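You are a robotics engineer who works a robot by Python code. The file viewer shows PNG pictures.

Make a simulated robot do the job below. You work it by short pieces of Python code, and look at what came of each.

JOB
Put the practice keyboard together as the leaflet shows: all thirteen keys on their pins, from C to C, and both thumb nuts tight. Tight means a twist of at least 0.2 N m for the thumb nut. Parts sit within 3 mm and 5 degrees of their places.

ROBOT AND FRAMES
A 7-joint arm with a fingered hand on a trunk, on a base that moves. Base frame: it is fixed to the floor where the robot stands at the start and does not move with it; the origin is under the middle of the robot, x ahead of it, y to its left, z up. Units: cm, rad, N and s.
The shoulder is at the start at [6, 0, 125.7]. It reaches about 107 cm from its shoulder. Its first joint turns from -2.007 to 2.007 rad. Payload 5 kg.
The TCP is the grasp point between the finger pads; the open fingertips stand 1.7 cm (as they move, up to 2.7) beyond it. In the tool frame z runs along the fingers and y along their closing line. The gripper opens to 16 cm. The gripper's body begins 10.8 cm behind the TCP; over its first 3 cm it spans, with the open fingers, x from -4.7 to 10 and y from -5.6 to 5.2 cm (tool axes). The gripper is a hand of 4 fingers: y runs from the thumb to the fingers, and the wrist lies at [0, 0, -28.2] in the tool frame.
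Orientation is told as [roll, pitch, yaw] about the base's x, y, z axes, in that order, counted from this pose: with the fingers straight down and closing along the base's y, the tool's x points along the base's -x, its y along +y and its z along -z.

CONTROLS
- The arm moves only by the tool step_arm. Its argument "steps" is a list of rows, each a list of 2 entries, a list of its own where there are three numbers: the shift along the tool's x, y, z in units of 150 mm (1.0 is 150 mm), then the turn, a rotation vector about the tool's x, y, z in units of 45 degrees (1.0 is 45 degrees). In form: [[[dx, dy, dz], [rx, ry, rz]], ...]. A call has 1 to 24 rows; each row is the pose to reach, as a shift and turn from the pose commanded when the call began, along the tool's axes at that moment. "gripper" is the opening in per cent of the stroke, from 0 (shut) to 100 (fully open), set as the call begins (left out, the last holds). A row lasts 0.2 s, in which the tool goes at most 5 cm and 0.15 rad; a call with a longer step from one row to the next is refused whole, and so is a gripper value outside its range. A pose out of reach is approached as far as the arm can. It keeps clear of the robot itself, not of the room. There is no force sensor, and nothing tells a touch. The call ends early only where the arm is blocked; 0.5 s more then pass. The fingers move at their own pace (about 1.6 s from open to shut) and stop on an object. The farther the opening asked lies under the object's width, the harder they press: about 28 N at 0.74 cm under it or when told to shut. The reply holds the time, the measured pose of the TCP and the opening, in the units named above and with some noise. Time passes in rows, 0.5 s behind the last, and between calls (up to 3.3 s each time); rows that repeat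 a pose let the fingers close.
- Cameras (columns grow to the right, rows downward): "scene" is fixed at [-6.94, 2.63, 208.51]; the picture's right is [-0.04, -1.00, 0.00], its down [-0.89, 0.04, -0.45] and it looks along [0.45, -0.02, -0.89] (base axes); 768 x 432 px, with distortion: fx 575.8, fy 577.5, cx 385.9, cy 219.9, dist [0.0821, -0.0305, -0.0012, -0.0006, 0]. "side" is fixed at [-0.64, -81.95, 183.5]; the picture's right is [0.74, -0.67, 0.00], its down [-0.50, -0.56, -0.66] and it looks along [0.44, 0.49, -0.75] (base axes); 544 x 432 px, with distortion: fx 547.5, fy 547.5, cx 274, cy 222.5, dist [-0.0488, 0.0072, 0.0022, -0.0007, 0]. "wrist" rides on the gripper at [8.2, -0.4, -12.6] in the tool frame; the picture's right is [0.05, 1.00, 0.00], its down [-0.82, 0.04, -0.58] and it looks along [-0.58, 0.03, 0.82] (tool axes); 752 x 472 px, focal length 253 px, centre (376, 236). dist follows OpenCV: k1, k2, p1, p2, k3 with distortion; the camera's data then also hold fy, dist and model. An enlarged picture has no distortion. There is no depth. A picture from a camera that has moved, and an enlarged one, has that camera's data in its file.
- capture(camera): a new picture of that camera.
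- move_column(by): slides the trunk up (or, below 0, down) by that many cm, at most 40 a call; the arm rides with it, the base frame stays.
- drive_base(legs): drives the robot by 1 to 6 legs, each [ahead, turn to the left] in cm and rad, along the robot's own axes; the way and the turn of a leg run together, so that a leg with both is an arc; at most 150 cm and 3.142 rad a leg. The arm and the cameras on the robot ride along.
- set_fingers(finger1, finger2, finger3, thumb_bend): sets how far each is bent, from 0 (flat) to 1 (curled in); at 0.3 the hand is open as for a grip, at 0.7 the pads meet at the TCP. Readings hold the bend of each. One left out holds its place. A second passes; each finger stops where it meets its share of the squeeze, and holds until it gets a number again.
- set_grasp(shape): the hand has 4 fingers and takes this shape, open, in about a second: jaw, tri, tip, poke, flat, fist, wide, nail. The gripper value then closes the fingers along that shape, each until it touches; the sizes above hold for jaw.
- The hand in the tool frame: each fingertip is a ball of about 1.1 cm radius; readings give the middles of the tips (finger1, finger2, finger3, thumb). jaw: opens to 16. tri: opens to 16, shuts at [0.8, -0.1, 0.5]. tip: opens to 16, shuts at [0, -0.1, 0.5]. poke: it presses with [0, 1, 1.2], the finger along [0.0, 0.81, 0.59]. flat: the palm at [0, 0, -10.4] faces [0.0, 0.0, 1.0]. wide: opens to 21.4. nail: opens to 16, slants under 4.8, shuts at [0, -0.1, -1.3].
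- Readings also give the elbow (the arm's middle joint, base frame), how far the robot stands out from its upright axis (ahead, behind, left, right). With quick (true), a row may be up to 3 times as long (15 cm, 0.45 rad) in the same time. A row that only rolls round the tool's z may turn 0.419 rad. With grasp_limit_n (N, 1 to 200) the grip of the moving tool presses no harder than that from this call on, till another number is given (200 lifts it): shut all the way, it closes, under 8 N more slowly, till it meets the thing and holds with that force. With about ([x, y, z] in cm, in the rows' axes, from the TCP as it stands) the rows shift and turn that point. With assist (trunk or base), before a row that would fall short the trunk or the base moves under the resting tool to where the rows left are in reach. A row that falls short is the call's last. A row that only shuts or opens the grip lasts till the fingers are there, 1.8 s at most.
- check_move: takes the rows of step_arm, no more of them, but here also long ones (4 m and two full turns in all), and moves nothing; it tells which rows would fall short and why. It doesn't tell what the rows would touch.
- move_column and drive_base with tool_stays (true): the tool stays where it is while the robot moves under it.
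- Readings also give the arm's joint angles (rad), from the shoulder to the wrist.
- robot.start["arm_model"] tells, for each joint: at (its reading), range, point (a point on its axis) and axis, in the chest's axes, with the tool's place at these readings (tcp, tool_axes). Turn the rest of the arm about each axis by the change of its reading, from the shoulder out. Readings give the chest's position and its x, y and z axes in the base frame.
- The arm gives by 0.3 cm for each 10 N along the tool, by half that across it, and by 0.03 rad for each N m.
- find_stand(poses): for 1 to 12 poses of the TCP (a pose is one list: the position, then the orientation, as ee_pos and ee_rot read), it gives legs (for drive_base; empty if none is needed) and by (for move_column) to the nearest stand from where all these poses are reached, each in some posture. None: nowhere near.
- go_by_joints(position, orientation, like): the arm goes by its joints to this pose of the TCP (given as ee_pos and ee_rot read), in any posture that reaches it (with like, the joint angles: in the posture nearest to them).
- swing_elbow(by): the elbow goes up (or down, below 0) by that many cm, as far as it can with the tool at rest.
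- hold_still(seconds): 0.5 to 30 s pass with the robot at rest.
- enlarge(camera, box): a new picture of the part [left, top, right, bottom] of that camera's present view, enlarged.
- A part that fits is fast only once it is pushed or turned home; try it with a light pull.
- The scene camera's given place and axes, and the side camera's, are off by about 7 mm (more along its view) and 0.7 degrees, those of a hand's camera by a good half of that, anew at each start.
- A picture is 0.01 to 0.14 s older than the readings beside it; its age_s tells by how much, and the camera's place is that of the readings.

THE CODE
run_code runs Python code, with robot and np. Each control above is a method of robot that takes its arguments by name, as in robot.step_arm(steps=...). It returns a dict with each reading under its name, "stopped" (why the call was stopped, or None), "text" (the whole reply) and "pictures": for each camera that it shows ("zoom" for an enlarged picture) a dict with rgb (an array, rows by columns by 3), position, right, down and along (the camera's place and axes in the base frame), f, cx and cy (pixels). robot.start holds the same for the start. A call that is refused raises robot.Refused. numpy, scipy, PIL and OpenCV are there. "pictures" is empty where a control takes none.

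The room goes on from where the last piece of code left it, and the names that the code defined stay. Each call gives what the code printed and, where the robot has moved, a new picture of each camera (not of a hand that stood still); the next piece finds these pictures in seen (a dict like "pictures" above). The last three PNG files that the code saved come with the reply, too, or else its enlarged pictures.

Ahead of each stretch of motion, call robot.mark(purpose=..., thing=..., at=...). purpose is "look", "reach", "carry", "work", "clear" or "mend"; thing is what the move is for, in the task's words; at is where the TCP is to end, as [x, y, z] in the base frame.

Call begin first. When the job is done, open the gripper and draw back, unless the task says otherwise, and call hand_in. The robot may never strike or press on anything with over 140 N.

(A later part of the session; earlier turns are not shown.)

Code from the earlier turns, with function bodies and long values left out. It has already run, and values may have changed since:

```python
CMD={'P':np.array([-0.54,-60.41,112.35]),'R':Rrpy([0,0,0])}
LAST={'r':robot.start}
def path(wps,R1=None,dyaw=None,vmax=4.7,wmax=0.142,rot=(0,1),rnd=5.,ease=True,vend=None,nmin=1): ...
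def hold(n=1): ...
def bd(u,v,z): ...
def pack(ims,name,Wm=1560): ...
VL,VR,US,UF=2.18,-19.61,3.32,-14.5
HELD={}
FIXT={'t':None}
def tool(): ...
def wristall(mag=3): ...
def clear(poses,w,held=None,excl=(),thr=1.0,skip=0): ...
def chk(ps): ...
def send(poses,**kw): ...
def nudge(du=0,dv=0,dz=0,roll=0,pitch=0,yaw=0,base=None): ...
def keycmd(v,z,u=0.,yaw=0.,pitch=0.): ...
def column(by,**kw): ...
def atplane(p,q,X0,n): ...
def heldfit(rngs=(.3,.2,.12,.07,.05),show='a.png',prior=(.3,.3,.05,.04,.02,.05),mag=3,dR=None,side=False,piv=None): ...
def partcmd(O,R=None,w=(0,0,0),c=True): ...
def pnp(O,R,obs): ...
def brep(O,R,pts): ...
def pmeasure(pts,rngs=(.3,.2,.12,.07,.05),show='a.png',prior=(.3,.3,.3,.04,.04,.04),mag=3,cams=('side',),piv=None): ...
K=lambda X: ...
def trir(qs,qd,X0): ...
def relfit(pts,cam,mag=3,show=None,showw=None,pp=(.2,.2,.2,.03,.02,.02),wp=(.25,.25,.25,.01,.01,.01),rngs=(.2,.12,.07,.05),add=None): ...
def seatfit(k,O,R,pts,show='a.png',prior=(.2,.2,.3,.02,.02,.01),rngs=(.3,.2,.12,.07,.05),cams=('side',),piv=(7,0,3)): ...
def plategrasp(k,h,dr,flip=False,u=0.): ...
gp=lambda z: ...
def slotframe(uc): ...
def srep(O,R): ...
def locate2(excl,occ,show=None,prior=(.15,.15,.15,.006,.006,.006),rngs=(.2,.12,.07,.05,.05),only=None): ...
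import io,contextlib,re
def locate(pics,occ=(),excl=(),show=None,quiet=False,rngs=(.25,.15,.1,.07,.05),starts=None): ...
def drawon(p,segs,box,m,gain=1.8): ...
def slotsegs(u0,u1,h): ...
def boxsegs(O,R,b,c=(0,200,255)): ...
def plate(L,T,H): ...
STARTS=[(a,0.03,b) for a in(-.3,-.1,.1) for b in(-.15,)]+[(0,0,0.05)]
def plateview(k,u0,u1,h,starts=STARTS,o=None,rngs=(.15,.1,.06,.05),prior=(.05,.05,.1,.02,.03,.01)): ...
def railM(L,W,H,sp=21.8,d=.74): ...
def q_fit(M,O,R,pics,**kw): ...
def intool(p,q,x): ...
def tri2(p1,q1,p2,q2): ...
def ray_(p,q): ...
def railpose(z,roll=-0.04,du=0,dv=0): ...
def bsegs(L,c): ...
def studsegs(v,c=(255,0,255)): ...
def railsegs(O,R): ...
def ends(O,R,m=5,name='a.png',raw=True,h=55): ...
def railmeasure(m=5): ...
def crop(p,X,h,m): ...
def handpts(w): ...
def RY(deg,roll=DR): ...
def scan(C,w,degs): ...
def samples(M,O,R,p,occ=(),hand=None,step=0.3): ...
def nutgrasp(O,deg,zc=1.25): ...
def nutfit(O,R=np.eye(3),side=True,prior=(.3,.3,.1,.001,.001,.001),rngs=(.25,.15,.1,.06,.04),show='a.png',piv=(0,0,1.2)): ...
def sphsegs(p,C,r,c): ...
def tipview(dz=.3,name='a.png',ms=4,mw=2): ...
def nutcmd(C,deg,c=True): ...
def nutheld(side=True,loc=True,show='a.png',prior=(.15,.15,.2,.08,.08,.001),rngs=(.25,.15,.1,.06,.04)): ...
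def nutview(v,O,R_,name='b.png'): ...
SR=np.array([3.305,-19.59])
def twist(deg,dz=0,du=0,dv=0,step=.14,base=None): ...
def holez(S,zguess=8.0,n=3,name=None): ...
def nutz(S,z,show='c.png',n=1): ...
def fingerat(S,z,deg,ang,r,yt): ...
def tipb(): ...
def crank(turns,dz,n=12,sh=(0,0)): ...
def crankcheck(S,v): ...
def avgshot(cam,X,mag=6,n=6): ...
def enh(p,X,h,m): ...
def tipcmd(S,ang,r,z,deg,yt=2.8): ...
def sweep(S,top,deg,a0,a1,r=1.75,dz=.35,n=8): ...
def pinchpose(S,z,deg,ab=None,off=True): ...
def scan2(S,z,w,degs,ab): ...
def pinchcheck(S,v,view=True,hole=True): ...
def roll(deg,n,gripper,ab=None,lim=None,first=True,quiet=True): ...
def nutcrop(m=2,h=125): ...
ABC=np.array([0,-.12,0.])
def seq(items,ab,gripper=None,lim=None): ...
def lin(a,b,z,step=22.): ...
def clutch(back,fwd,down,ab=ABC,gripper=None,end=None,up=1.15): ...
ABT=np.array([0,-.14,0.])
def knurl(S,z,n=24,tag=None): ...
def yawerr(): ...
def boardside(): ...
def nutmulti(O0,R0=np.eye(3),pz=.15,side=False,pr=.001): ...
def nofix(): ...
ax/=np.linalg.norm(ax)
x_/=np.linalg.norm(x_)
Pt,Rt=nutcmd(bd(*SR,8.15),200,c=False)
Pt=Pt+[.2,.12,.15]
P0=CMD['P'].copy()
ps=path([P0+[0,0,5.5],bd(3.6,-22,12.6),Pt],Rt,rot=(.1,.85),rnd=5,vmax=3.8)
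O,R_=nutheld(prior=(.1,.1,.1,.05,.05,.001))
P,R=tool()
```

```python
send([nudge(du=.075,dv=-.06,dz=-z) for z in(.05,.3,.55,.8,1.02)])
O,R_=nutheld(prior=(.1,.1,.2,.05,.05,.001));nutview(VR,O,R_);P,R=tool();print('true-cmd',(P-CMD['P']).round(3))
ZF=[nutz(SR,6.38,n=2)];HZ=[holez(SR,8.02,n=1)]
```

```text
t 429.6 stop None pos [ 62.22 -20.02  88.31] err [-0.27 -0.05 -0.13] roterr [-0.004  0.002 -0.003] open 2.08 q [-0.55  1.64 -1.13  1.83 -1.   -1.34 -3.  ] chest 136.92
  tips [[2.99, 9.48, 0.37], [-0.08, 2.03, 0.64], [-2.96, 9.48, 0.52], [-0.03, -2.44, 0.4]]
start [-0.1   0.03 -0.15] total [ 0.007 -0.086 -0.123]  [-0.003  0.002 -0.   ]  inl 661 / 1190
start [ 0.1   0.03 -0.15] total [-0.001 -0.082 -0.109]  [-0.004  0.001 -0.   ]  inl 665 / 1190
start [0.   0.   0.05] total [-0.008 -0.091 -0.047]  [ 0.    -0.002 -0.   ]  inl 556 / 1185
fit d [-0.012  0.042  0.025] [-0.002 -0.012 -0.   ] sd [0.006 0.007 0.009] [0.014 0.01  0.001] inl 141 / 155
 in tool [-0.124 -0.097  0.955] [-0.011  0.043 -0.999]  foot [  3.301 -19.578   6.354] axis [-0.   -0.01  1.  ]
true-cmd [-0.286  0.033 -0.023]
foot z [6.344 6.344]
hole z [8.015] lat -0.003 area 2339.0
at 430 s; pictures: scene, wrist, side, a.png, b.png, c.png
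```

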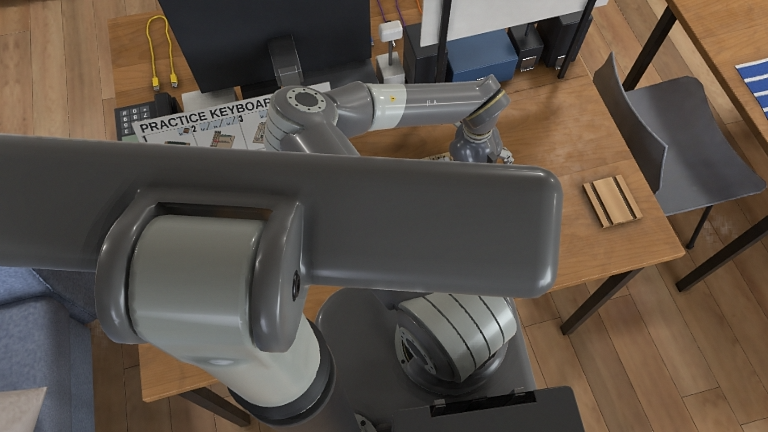

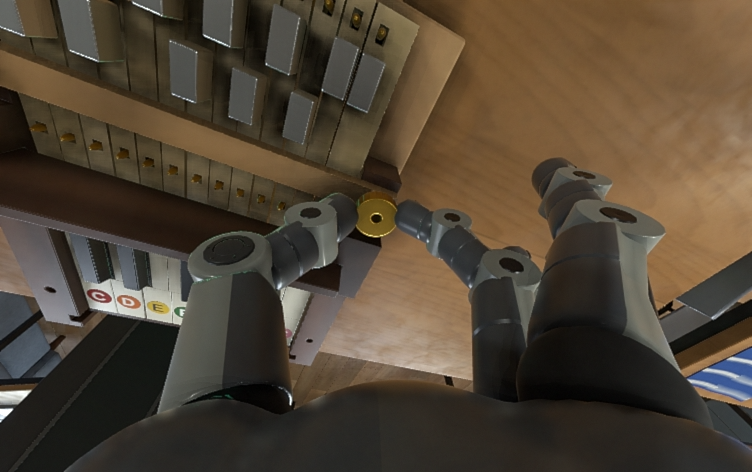

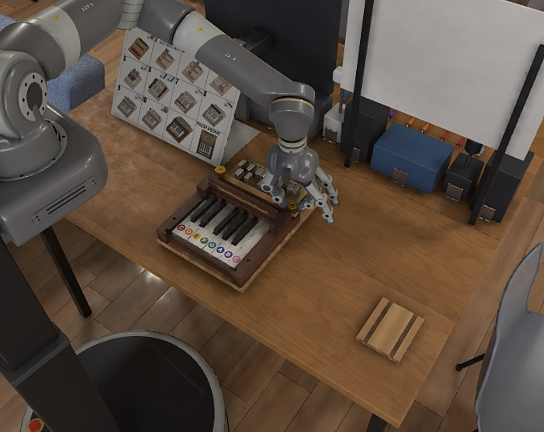

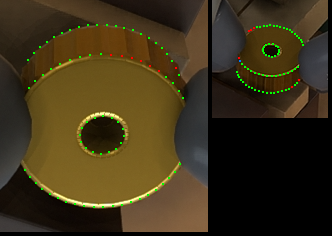

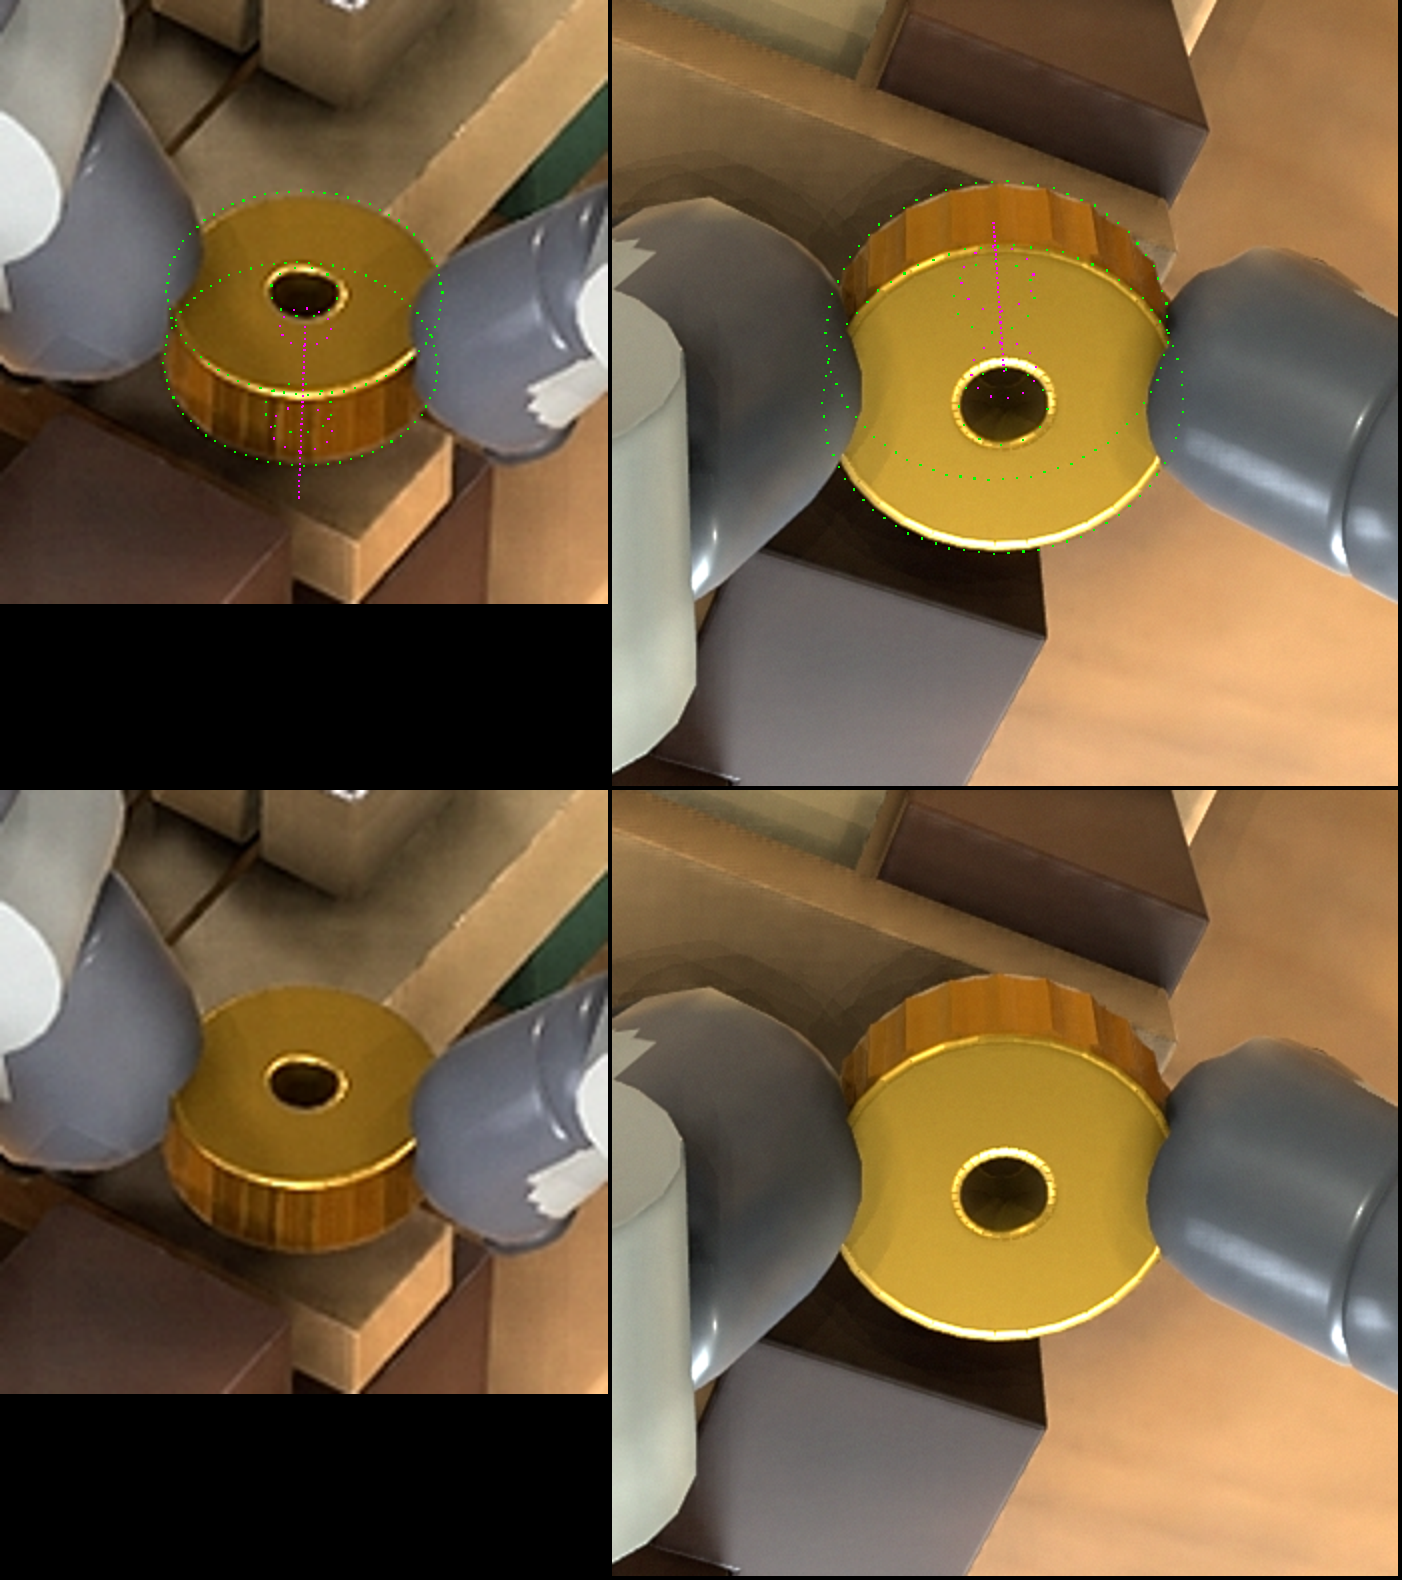

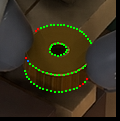

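```python
robot.mark(purpose='work',thing='thumb nut',at=list(map(float,CMD['P'])))
CT=np.array([-.08,-.14,.9])
send(twist(-44,dz=-.08));HELD.clear()
OFF=np.array([-.24,-.05,-.12]);top=8.06
P1,R1=pinchpose(SR,top+2.47,162,ABC)
send(hold(1)+[(CMD['P']+[0,0,.9],CMD['R']),((CMD['P']+P1)/2+[0,0,.75],CMD['R']),(P1,R1)],gripper=20)
r=roll(-35,3,4.5,ab=ABC,first=False)
pinchcheck(SR,VR,view=True,hole=True);print(r['joint angles'],r['fingertips'])
```

```text
t 431.2 stop None pos [ 62.26 -20.15  88.2 ] err [-0.16 -0.11 -0.17] roterr [ 0.    -0.001 -0.005] open 2.09 q [-0.5   1.54 -1.07  1.82 -1.15 -1.23 -2.26] chest 136.3
  tips [[2.99, 9.48, 0.37], [-0.08, 2.03, 0.64], [-2.96, 9.48, 0.52], [-0.03, -2.44, 0.4]]
t 433.1 stop None pos [ 62.21 -20.04  90.48] err [-0.08 -0.02 -0.08] roterr [-0.004 -0.001 -0.002] open 3.12 q [-0.49  1.5  -1.09  1.85 -1.14 -1.28 -2.38] chest 136.3
  tips [[2.97, 12.2, -1.27], [0.0, 2.55, 0.67], [-2.92, 12.54, -1.53], [-0.01, -2.9, 0.39]]
t 434.1 open 1.08 err [-0.17 -0.1  -0.21] yaw 0.0002 [-0.04, 1.39, 0.68] [0.01, -1.78, 0.38] chest 137.03
inl 751 true-cmd [-0.102  0.041 -0.212] axis in tool [-0.16 -0.12  2.37] yaw err [-0.004 -0.001  0.001]
fit d [-0.     0.     0.016] [-0. -0.  0.] sd [0.003 0.003 0.018] [0. 0. 0.] inl 64 / 87
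foot z [6.34]
hole z [8.007] lat -0.001 area 2311.0
[-0.525, 1.588, -1.14, 1.836, -1.047, -1.363, -2.955] [[2.96, 11.98, -1.04], [-0.04, 1.39, 0.68], [-2.92, 12.54, -1.53], [0.01, -1.78, 0.38]]
at 434 s; pictures: scene, wrist, side, c.png, b.png
```

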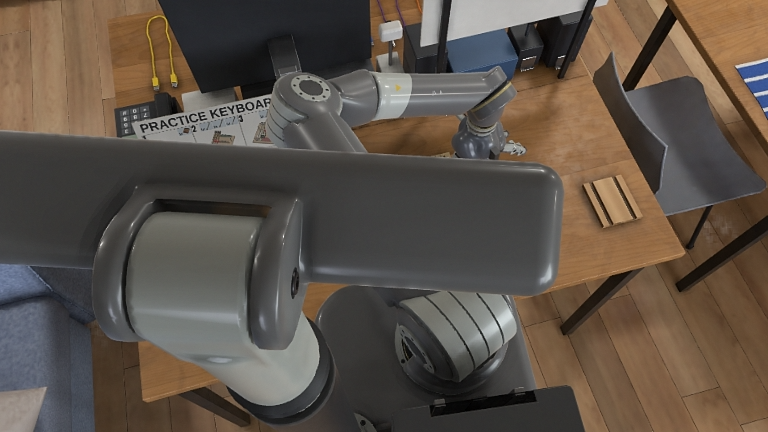

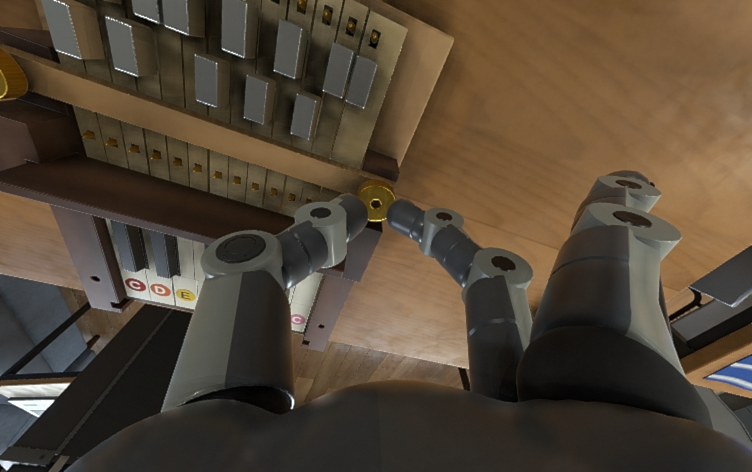

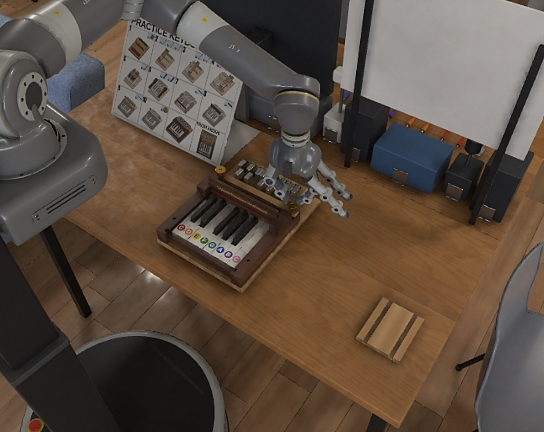

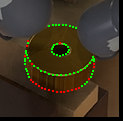

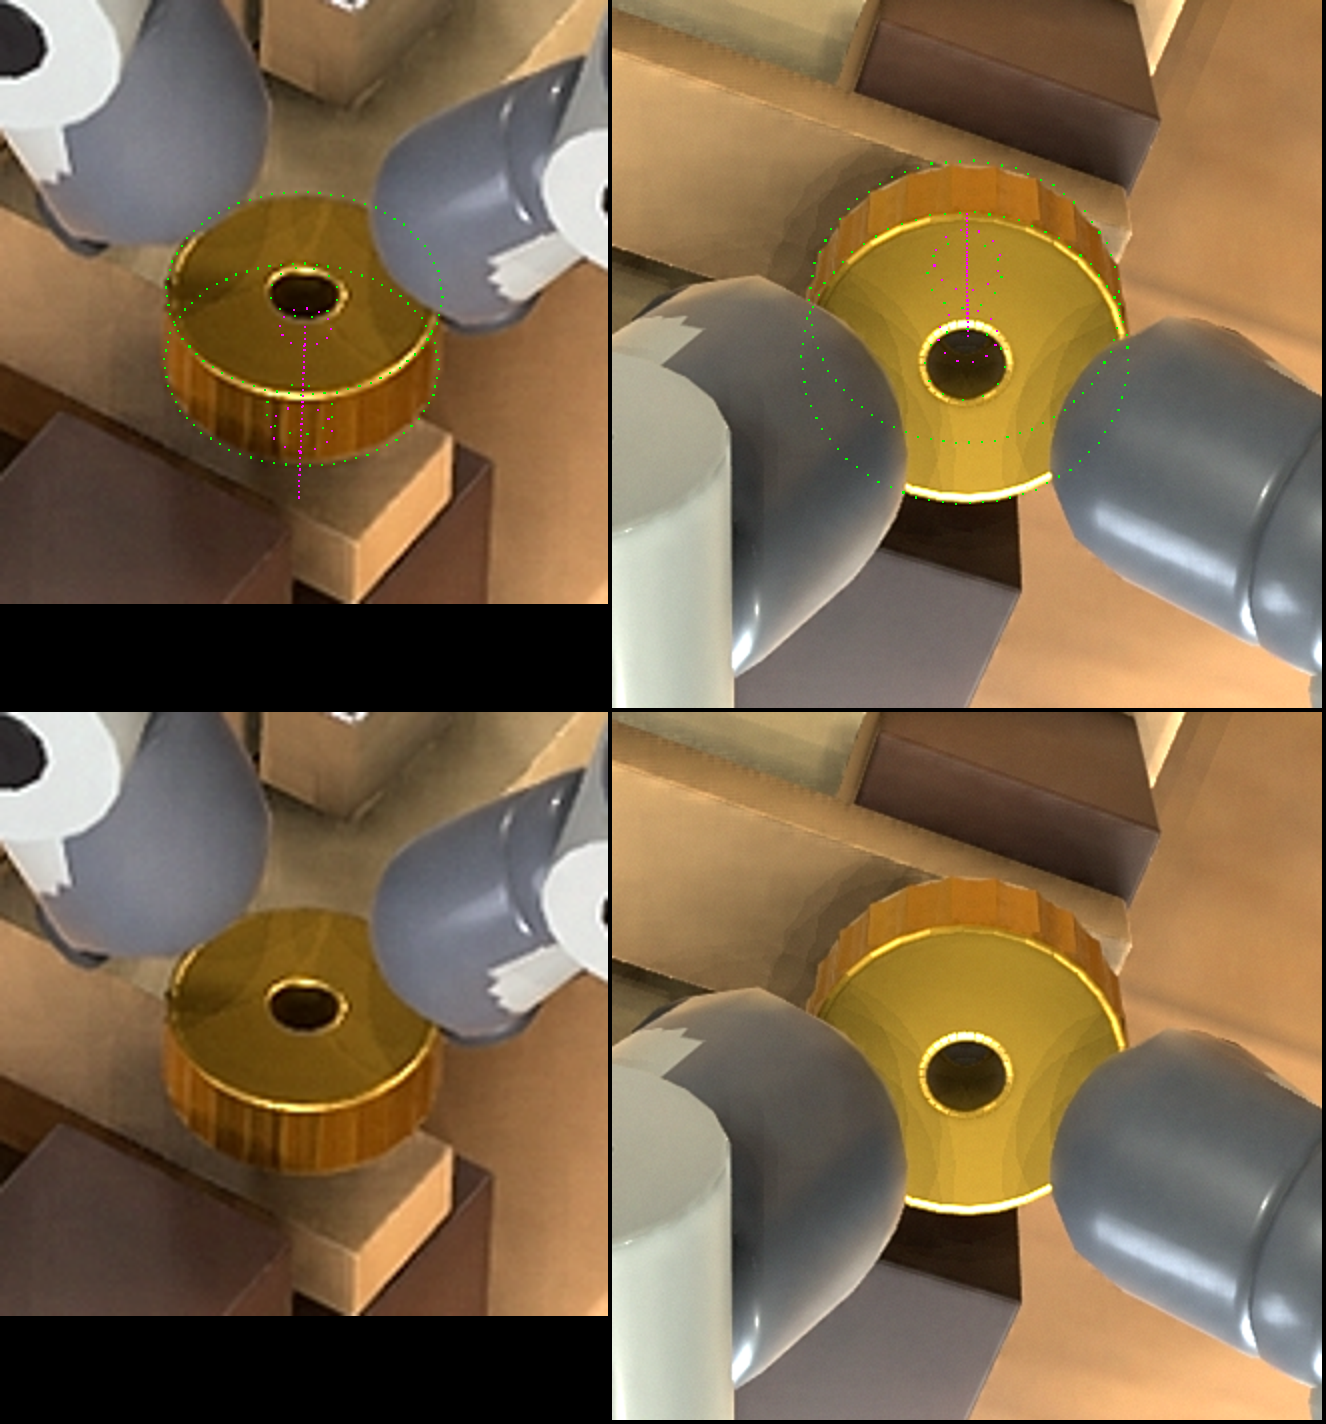

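```python
def stroke(down,fwd=140,up=1.15,ab=ABC,pre=True):
    it=([(-down*.6,0),(-down,0)] if pre else [])+lin(0,fwd,-down,19.)+[(-down+up*.55,fwd),(-down+up,fwd-3)]+lin(fwd-3,0,-down+up)
    return seq(it,ab)
Pn=CMD['P']-CMD['R'][:,0]*.11
send([(Pn-[0,0,.65],CMD['R']),(Pn-[0,0,1.13],CMD['R'])])
stroke(0,pre=False);stroke(1.19)
ZF[-1]-=.05;pinchcheck(SR,VR,view=True,hole=True);print(np.round(HZ,3))
```

```text
t 435.0 stop None pos [ 62.09 -20.32  89.76] err [-0.18 -0.26  0.33] roterr [-0.01  -0.006 -0.002] open 0.86 q [-0.52  1.6  -1.13  1.83 -1.04 -1.35 -2.96] chest 137.05
  tips [[2.98, 12.22, -1.14], [-0.01, 1.08, 0.53], [-2.92, 12.54, -1.53], [0.01, -1.54, 0.39]]
t 438.9 open 0.77 err [-0.13 -0.26 -0.1 ] yaw -0.0027 [[3.0, 12.46, -1.51], [0.0, 1.45, 0.66], [-2.98, 12.31, -1.33], [0.01, -1.54, 0.39]] chest 135.93 q7 -2.964
t 443.2 open 0.74 err [-0.19 -0.08 -0.14] yaw -0.0025 [[3.0, 12.46, -1.51], [-0.02, 1.43, 0.64], [-2.98, 12.31, -1.33], [0.01, -1.54, 0.39]] chest 134.67 q7 -2.983
inl 730 true-cmd [-0.147 -0.014 -0.094] axis in tool [ 0.01 -0.15  2.53] yaw err [-0.005 -0.002 -0.   ]
fit d [ 0.    -0.     0.001] [0. 0. 0.] sd [0.003 0.003 0.017] [0. 0. 0.] inl 70 / 87
foot z [6.271]
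hole z [7.942] lat -0.003 area 2299.0
[8.015 8.007 7.942]
at 443 s; pictures: scene, wrist, side, c.png, b.png
```

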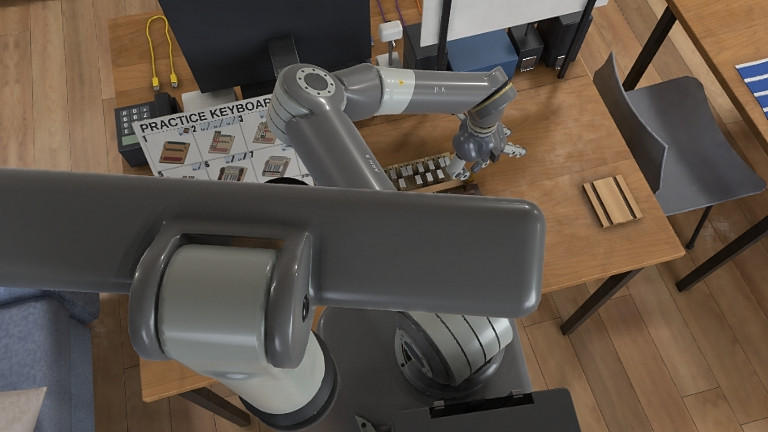

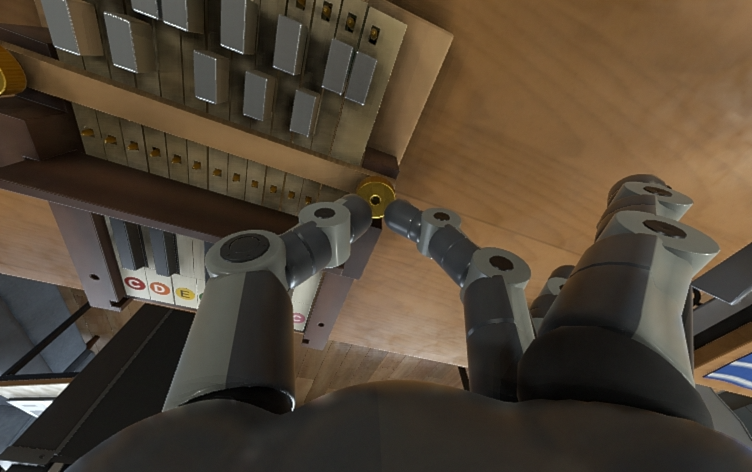

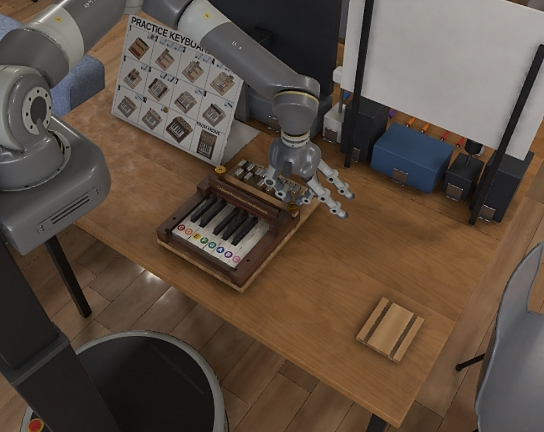

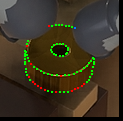

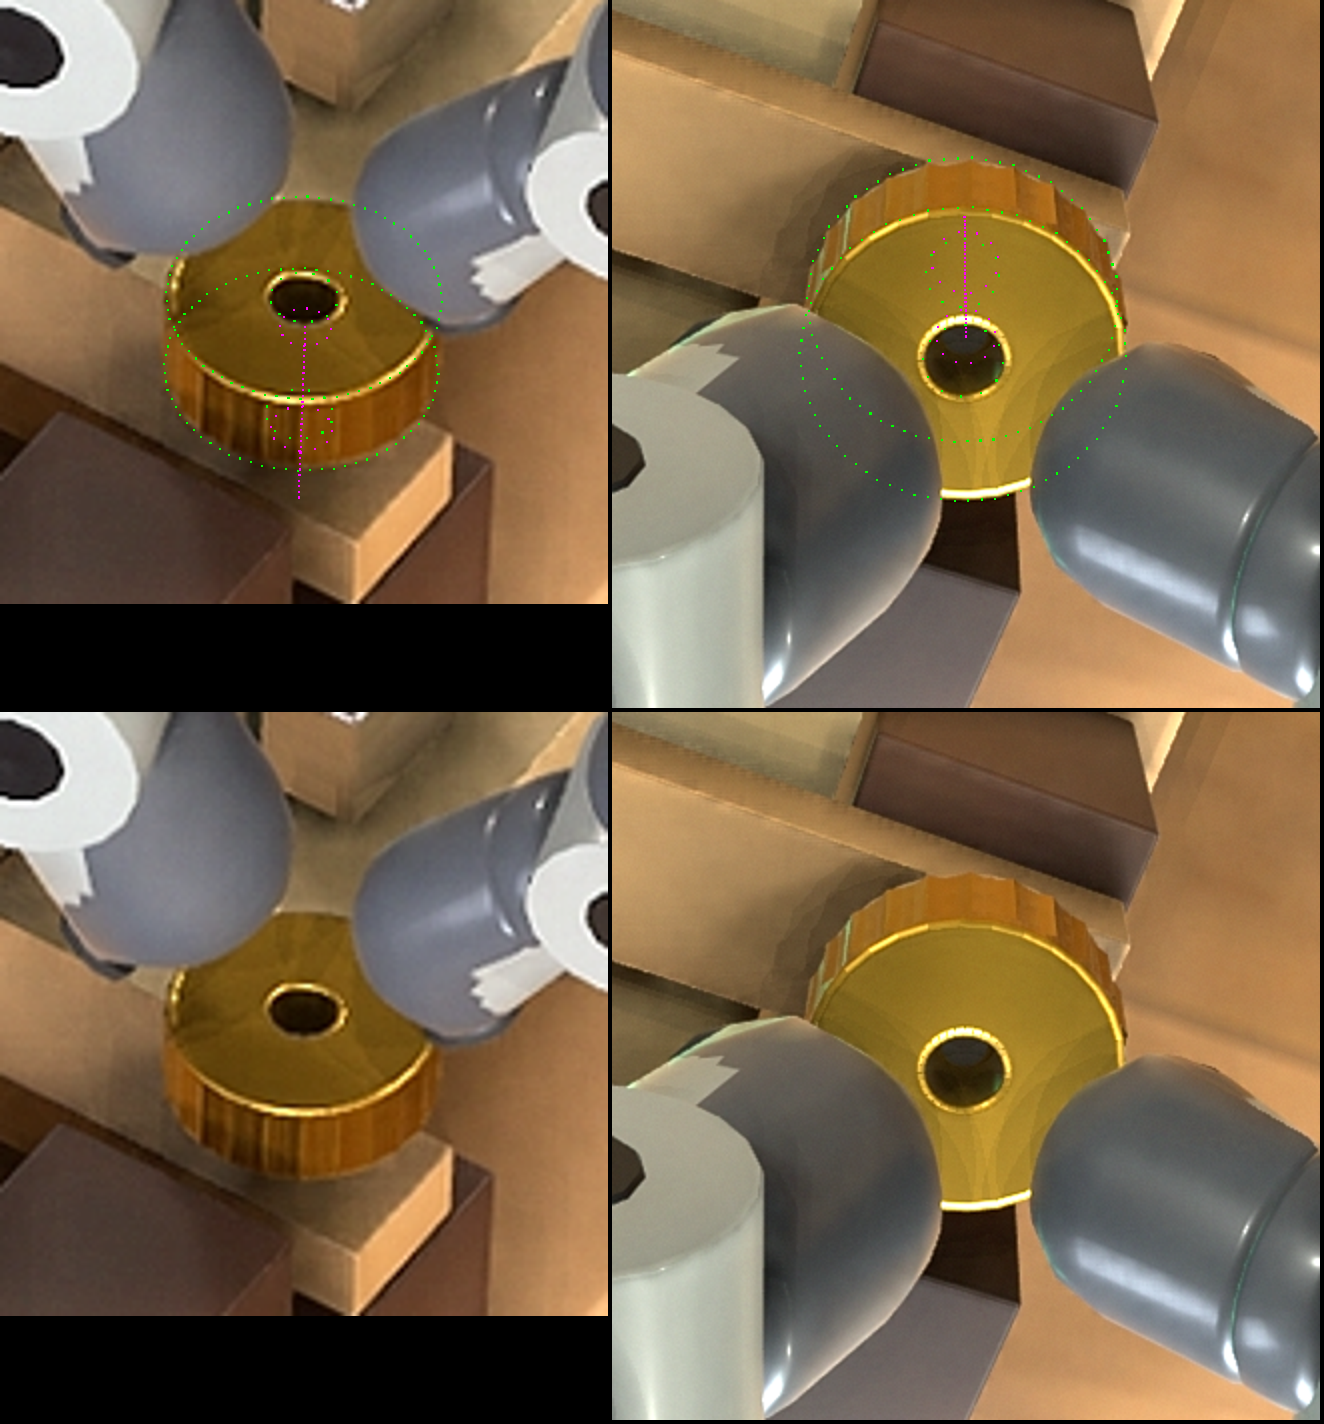

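```python
def quickcheck(S):
    with contextlib.redirect_stdout(io.StringIO()) as b:
        FIXT['t']=None;locate(wristall(),starts=STARTS[1:]);z=nutz(S,ZF[-1]-.03,n=2)
    P,R=tool();c=R.T@(bd(*S,z+1.72)-P);ZF.append(z);print('   foot',round(z,3),'drop',round(ZF[-2]-z,3),'axis in tool',c.round(2));return c
for i in range(8):
    stroke(1.185);c=quickcheck(SR)
    if ZF[-2]-ZF[-1]<.018 or ZF[-1]<5.975 or np.hypot(c[0],c[1]+.12)>.3 or LAST['r']['chest position'][2]<128: break
nutview(VR,bd(*SR,ZF[-1]),np.eye(3))
```

```text
t 447.5 open 0.67 err [-0.1  -0.19 -0.27] yaw 0.0005 [[3.0, 12.46, -1.51], [0.02, 1.34, 0.65], [-2.98, 12.31, -1.33], [0.01, -1.54, 0.39]] chest 135.75 q7 -2.995
   foot 6.248 drop 0.022 axis in tool [ 0.11 -0.19  2.55]
t 451.7 open 0.88 err [-0.2  -0.12 -0.15] yaw 0.0029 [[3.0, 12.46, -1.51], [-0.02, 1.43, 0.61], [-2.98, 12.31, -1.33], [-0.04, -1.73, 0.39]] chest 135.49 q7 -3.005
   foot 6.206 drop 0.043 axis in tool [ 0.02 -0.1   2.47]
t 456.0 open 0.74 err [-0.3  -0.14 -0.1 ] yaw 0.0012 [[3.0, 12.46, -1.51], [-0.02, 1.43, 0.61], [-2.98, 12.31, -1.33], [-0.05, -1.62, 0.4]] chest 136.16 q7 -3.012
   foot 6.173 drop 0.033 axis in tool [ 0.07 -0.1   2.46]
t 460.3 open 0.93 err [-0.16 -0.16 -0.17] yaw 0.0005 [[3.0, 12.46, -1.51], [-0.02, 1.43, 0.61], [-2.98, 12.31, -1.33], [0.06, -1.68, 0.42]] chest 136.53 q7 -3.018
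   foot 6.13 drop 0.043 axis in tool [ 0.12 -0.15  2.51]
t 464.6 open 0.6 err [-0.15 -0.1  -0.15] yaw 0.0029 [[3.0, 12.46, -1.51], [-0.01, 1.49, 0.77], [-2.98, 12.31, -1.33], [0.06, -1.68, 0.42]] chest 136.4 q7 -3.018
   foot 6.108 drop 0.022 axis in tool [ 0.12 -0.13  2.45]
t 468.9 open 0.78 err [-0.21 -0.13 -0.23] yaw 0.0005 [[3.0, 12.46, -1.51], [-0.02, 1.35, 0.62], [-2.98, 12.31, -1.33], [0.06, -1.68, 0.42]] chest 136.45 q7 -3.016
   foot 6.056 drop 0.052 axis in tool [ 0.07 -0.13  2.5 ]
t 473.1 open 0.59 err [-0.22 -0.17 -0.09] yaw 0.0006 [[3.0, 12.46, -1.51], [0.0, 1.46, 0.66], [-2.98, 12.31, -1.33], [0.06, -1.68, 0.42]] chest 136.02 q7 -3.021
   foot 6.025 drop 0.031 axis in tool [ 0.15 -0.17  2.5 ]
t 477.4 open 0.53 err [-0.14 -0.03 -0.34] yaw 0.0037 [[3.0, 12.46, -1.51], [0.05, 1.38, 0.57], [-2.98, 12.31, -1.33], [0.02, -1.63, 0.38]] chest 136.81 q7 -3.019
   foot 5.979 drop 0.046 axis in tool [ 0.03 -0.12  2.49]
at 477 s; pictures: scene, wrist, side, c.png, b.png
```

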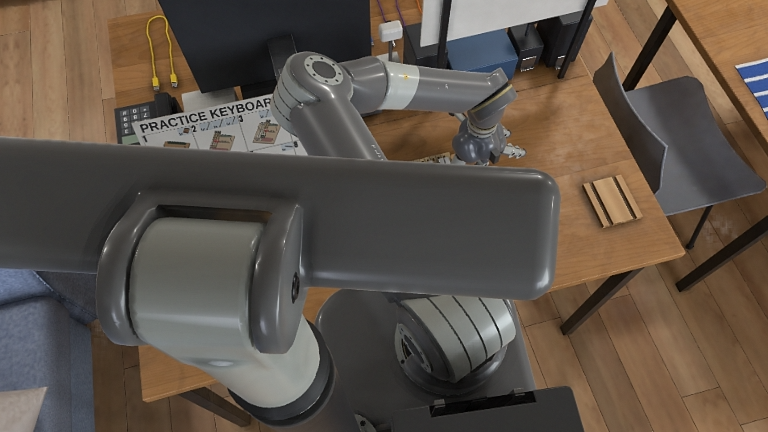

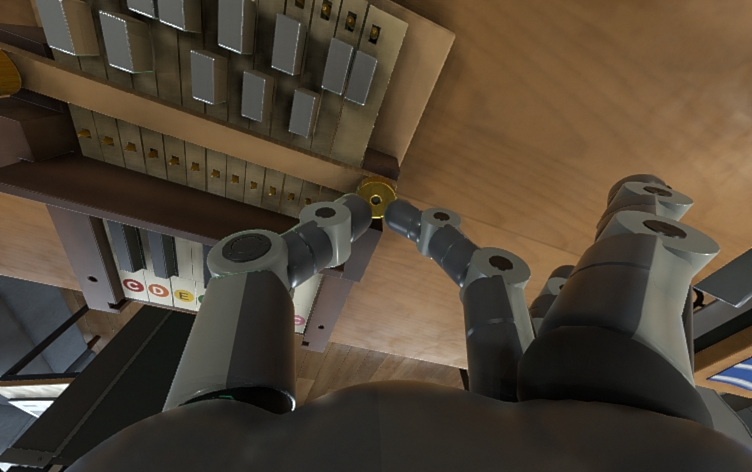

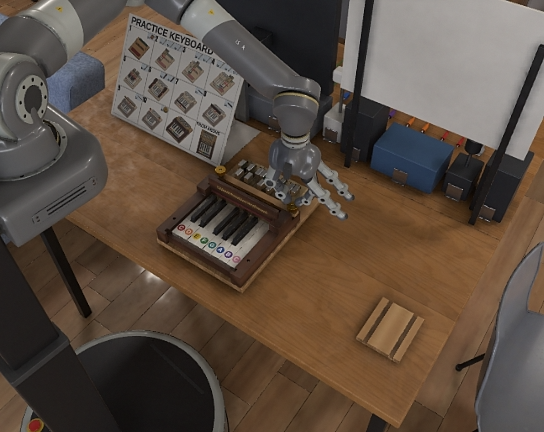

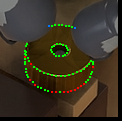

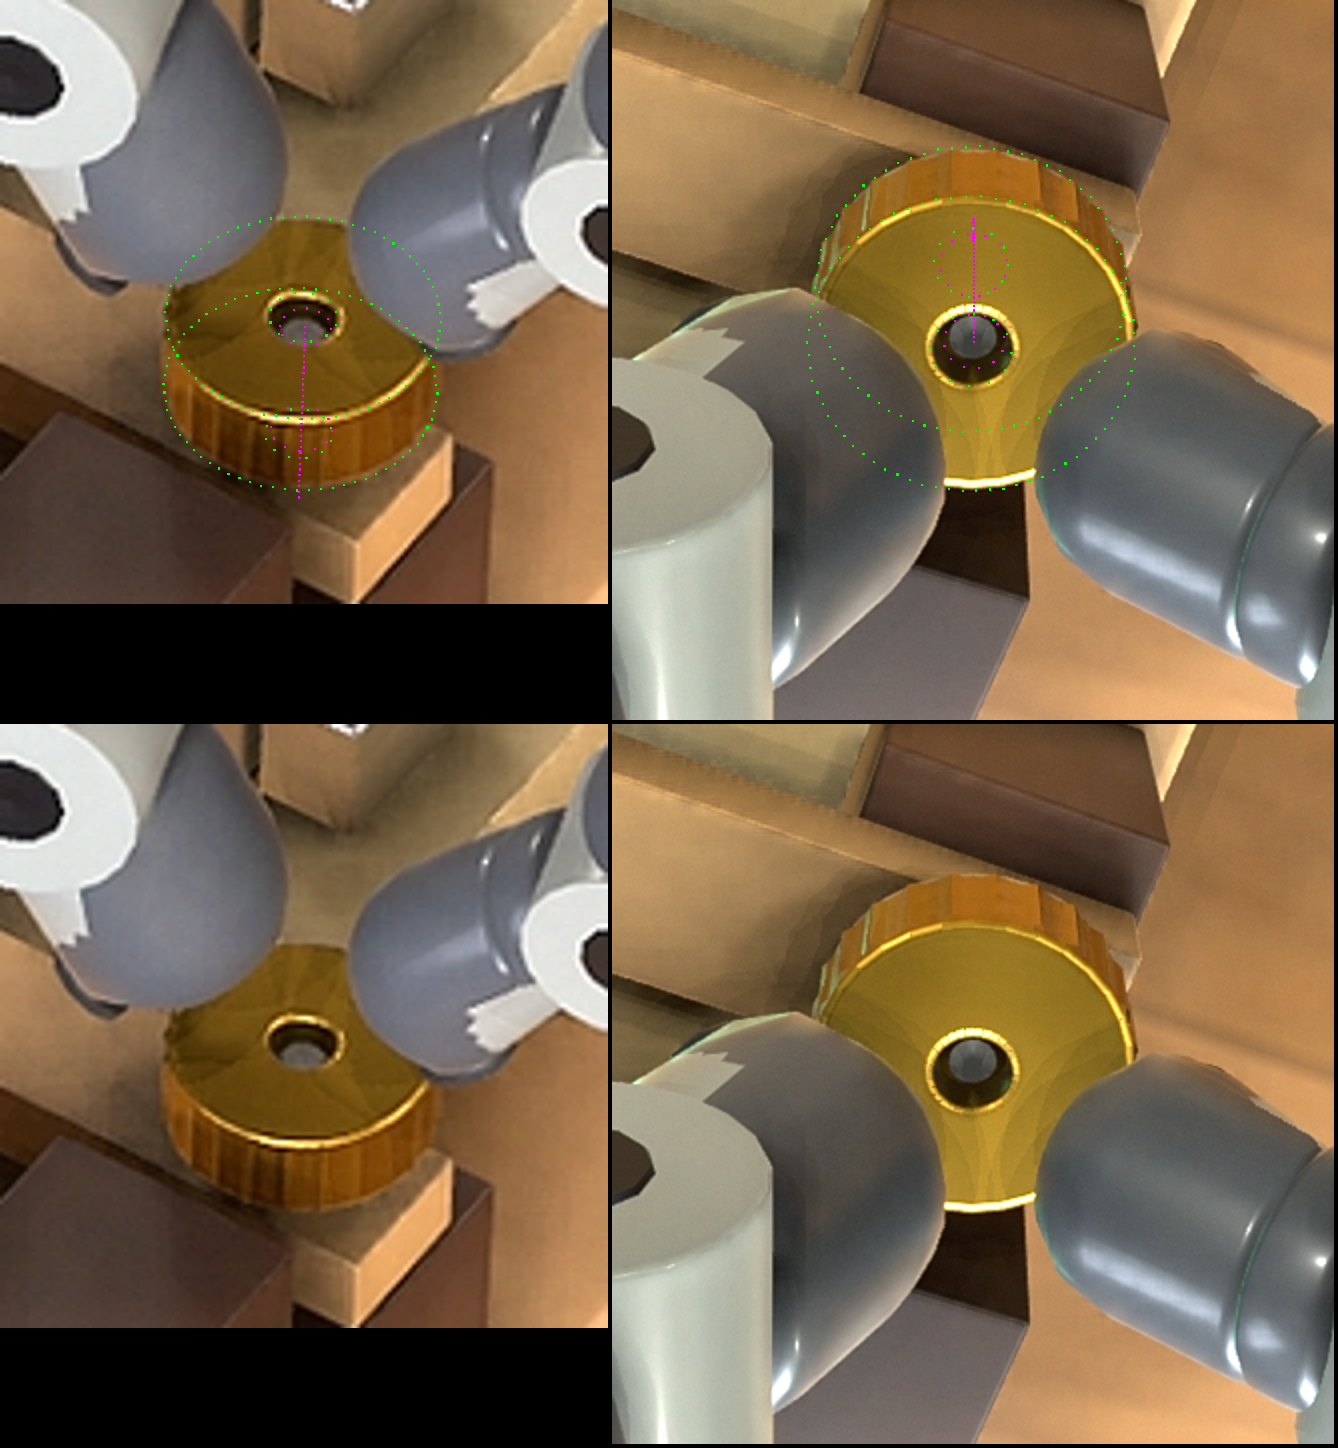

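```python
print(CMD, OFF, ABC, ABT)
quickcheck(SR)
```

```text
{'P': array([ 62.266, -20.061,  90.261]), 'R': array([[ 0.865,  0.501,  0.   ],
       [ 0.501, -0.865,  0.   ],
       [ 0.   , -0.   , -1.   ]])} [-0.24 -0.05 -0.12] [ 0.   -0.12  0.  ] [ 0.   -0.14  0.  ]
   foot 5.985 drop -0.006 axis in tool [ 0.04 -0.12  2.49]
at 477 s; pictures: c.png
```

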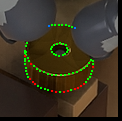

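```python
robot.mark(purpose='work',thing='right thumb nut',at=[float(x) for x in CMD['P']])
stroke(1.185);quickcheck(SR);print(np.round(ZF[-14:],3))
```

```text
t 481.6 open 0.71 err [-0.28 -0.14 -0.18] yaw -0.0003 [[3.0, 12.46, -1.51], [0.05, 1.38, 0.57], [-2.98, 12.31, -1.33], [0.05, -1.71, 0.59]] chest 136.47 q7 -3.016
   foot 5.959 drop 0.027 axis in tool [ 0.08 -0.18  2.44]
[6.344 6.29  6.271 6.248 6.206 6.173 6.13  6.108 6.056 6.025 5.979 5.985 5.959]
at 482 s; pictures: scene, wrist, side, c.png
```

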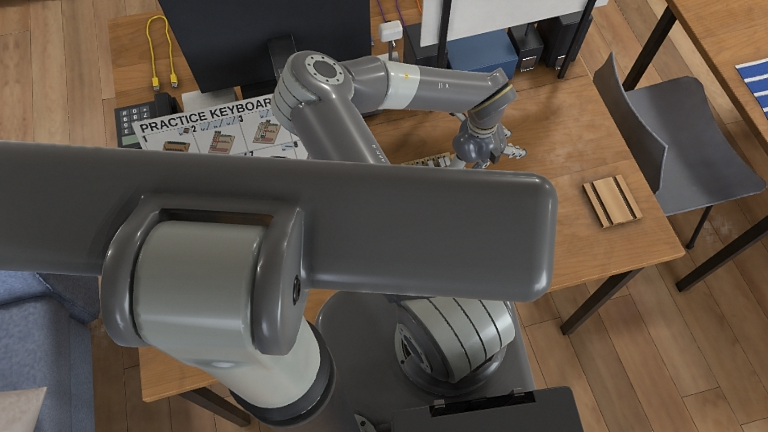

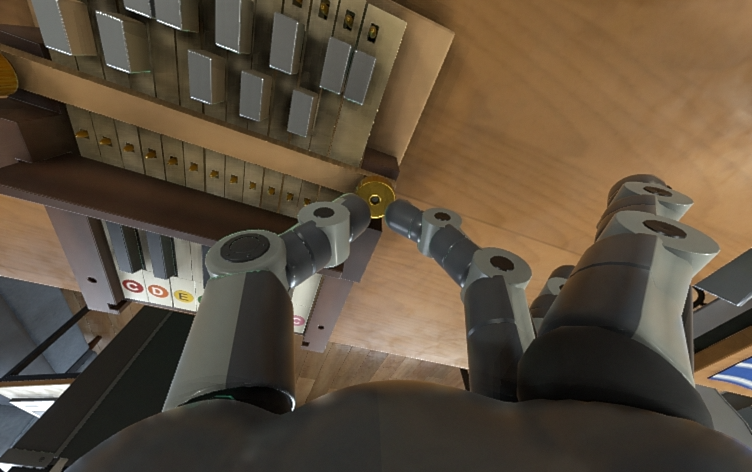

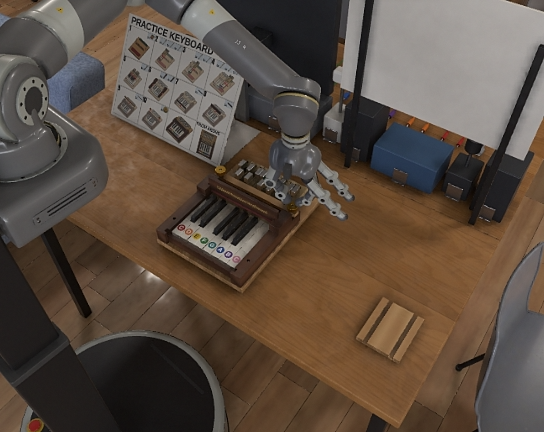

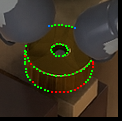

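```python
n0=len(ZF)
for i in range(4): quickcheck(SR)
print(np.mean(ZF[n0-1:]),np.std(ZF[n0-1:]))
print(np.round(ZF,3))
im=knurl(SR,5.96,tag='now');KI=[im];pack(KI,'a.png')
```

```text
foot 5.959 drop -0.0 axis in tool [ 0.08 -0.18  2.44]
   foot 5.958 drop 0.001 axis in tool [ 0.08 -0.18  2.44]
   foot 5.958 drop -0.0 axis in tool [ 0.08 -0.18  2.44]
   foot 5.959 drop -0.001 axis in tool [ 0.08 -0.18  2.44]
5.9583673147991405 0.00034087622824682763
[6.344 6.29  6.271 6.248 6.206 6.173 6.13  6.108 6.056 6.025 5.979 5.985 5.959 5.959 5.958 5.958 5.959]
at 482 s; pictures: c.png, a.png
```

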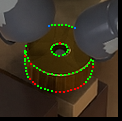

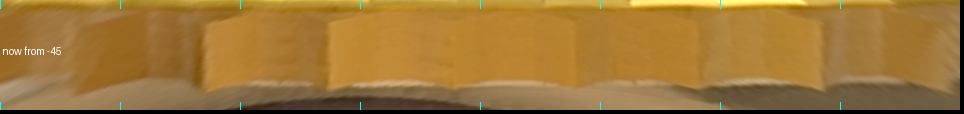

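```python
robot.mark(purpose='work',thing='right thumb nut',at=[float(x) for x in CMD['P']])
stroke(1.2);quickcheck(SR);KI.append(knurl(SR,5.96,tag='next'));pack(KI,'a.png')
```

```text
t 485.9 open 0.76 err [-0.33 -0.15 -0.19] yaw 0.0024 [[3.0, 12.46, -1.51], [0.05, 1.38, 0.57], [-2.98, 12.31, -1.33], [0.0, -1.7, 0.39]] chest 136.99 q7 -3.018
   foot 5.949 drop 0.009 axis in tool [ 0.1  -0.07  2.59]
at 486 s; pictures: scene, wrist, side, c.png, a.png
```

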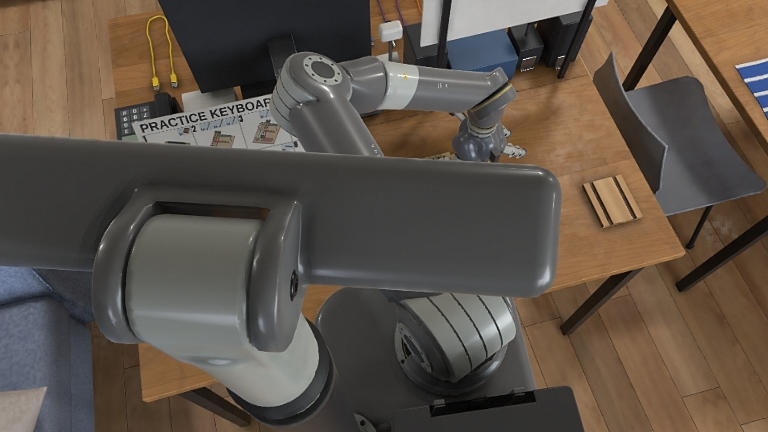

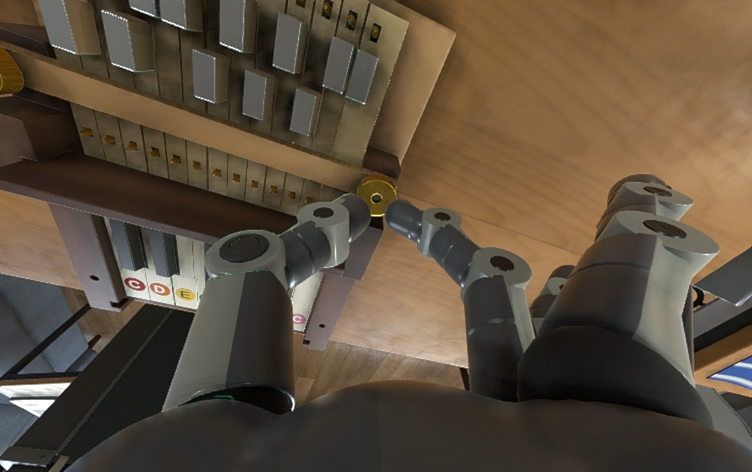

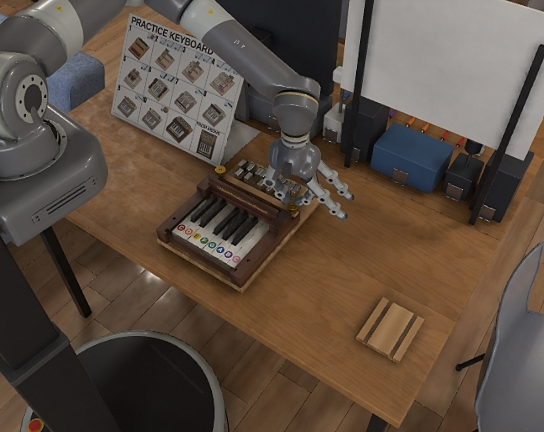

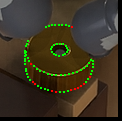

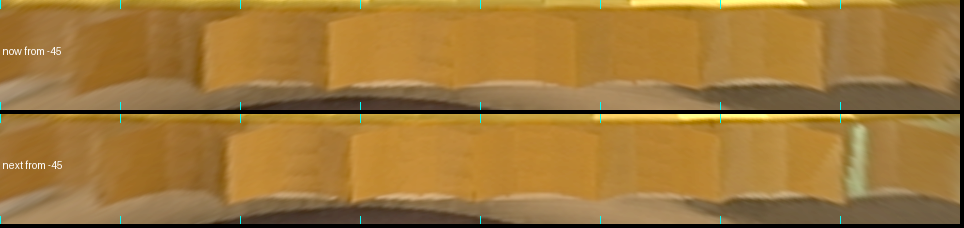

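```python
OFF=np.array([-.24,-.08,-.13])
P1,R1=pinchpose(SR,10.1,195,ABT);Pt,Rt=pinchpose(SR,8.08,195,ABT)
ps=path([P1],R1,nmin=4)+[(P1+(Pt-P1)*f,Rt) for f in(.3,.7,1)]
print(clear(ps[4:],3.2,thr=.6,skip=1))
print(P1,Pt,CMD['P'])
```

```text
clearance {('rail', 'hand'): (0.25, 3)}
0.25
[ 62.367 -19.995  90.141] [ 62.367 -19.995  88.121] [ 62.266 -20.061  90.176]
at 486 s; pictures: none, as the robot has not moved
```

```python
robot.mark(purpose='reach',thing='right thumb nut',at=[float(x) for x in Pt])
ps=ps[1:] if len(ps)>6 else ps
print(len(ps))
send(ps,gripper=20.5)
pinchcheck(SR,VR,hole=False); KI=[knurl(SR,5.95,tag='before')];yawerr()
```

```text
6
t 487.3 stop None pos [ 62.17 -20.07  88.06] err [-0.2  -0.08 -0.06] roterr [-0.002  0.002 -0.002] open 3.2 q [-0.46  1.52 -1.03  1.81 -1.15 -1.21 -2.98] chest 136.88
  tips [[3.0, 12.46, -1.51], [-0.05, 2.7, 0.65], [-2.98, 12.31, -1.33], [-0.01, -2.94, 0.39]]
inl 627 true-cmd [-0.222 -0.062  0.008] axis in tool [-0.02 -0.13  0.55] yaw err [-0.001  0.002 -0.002]
fit d [ 0.    -0.     0.016] [0. 0. 0.] sd [0.003 0.003 0.014] [0. 0. 0.] inl 95 / 108
foot z [5.945]
inl 626 true-cmd [-0.222 -0.062  0.008] yaw by camera [-0.001  0.002 -0.002] by reading [-0.003  0.003 -0.002] q7 -2.983
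at 487 s; pictures: scene, wrist, side, c.png, b.png
```

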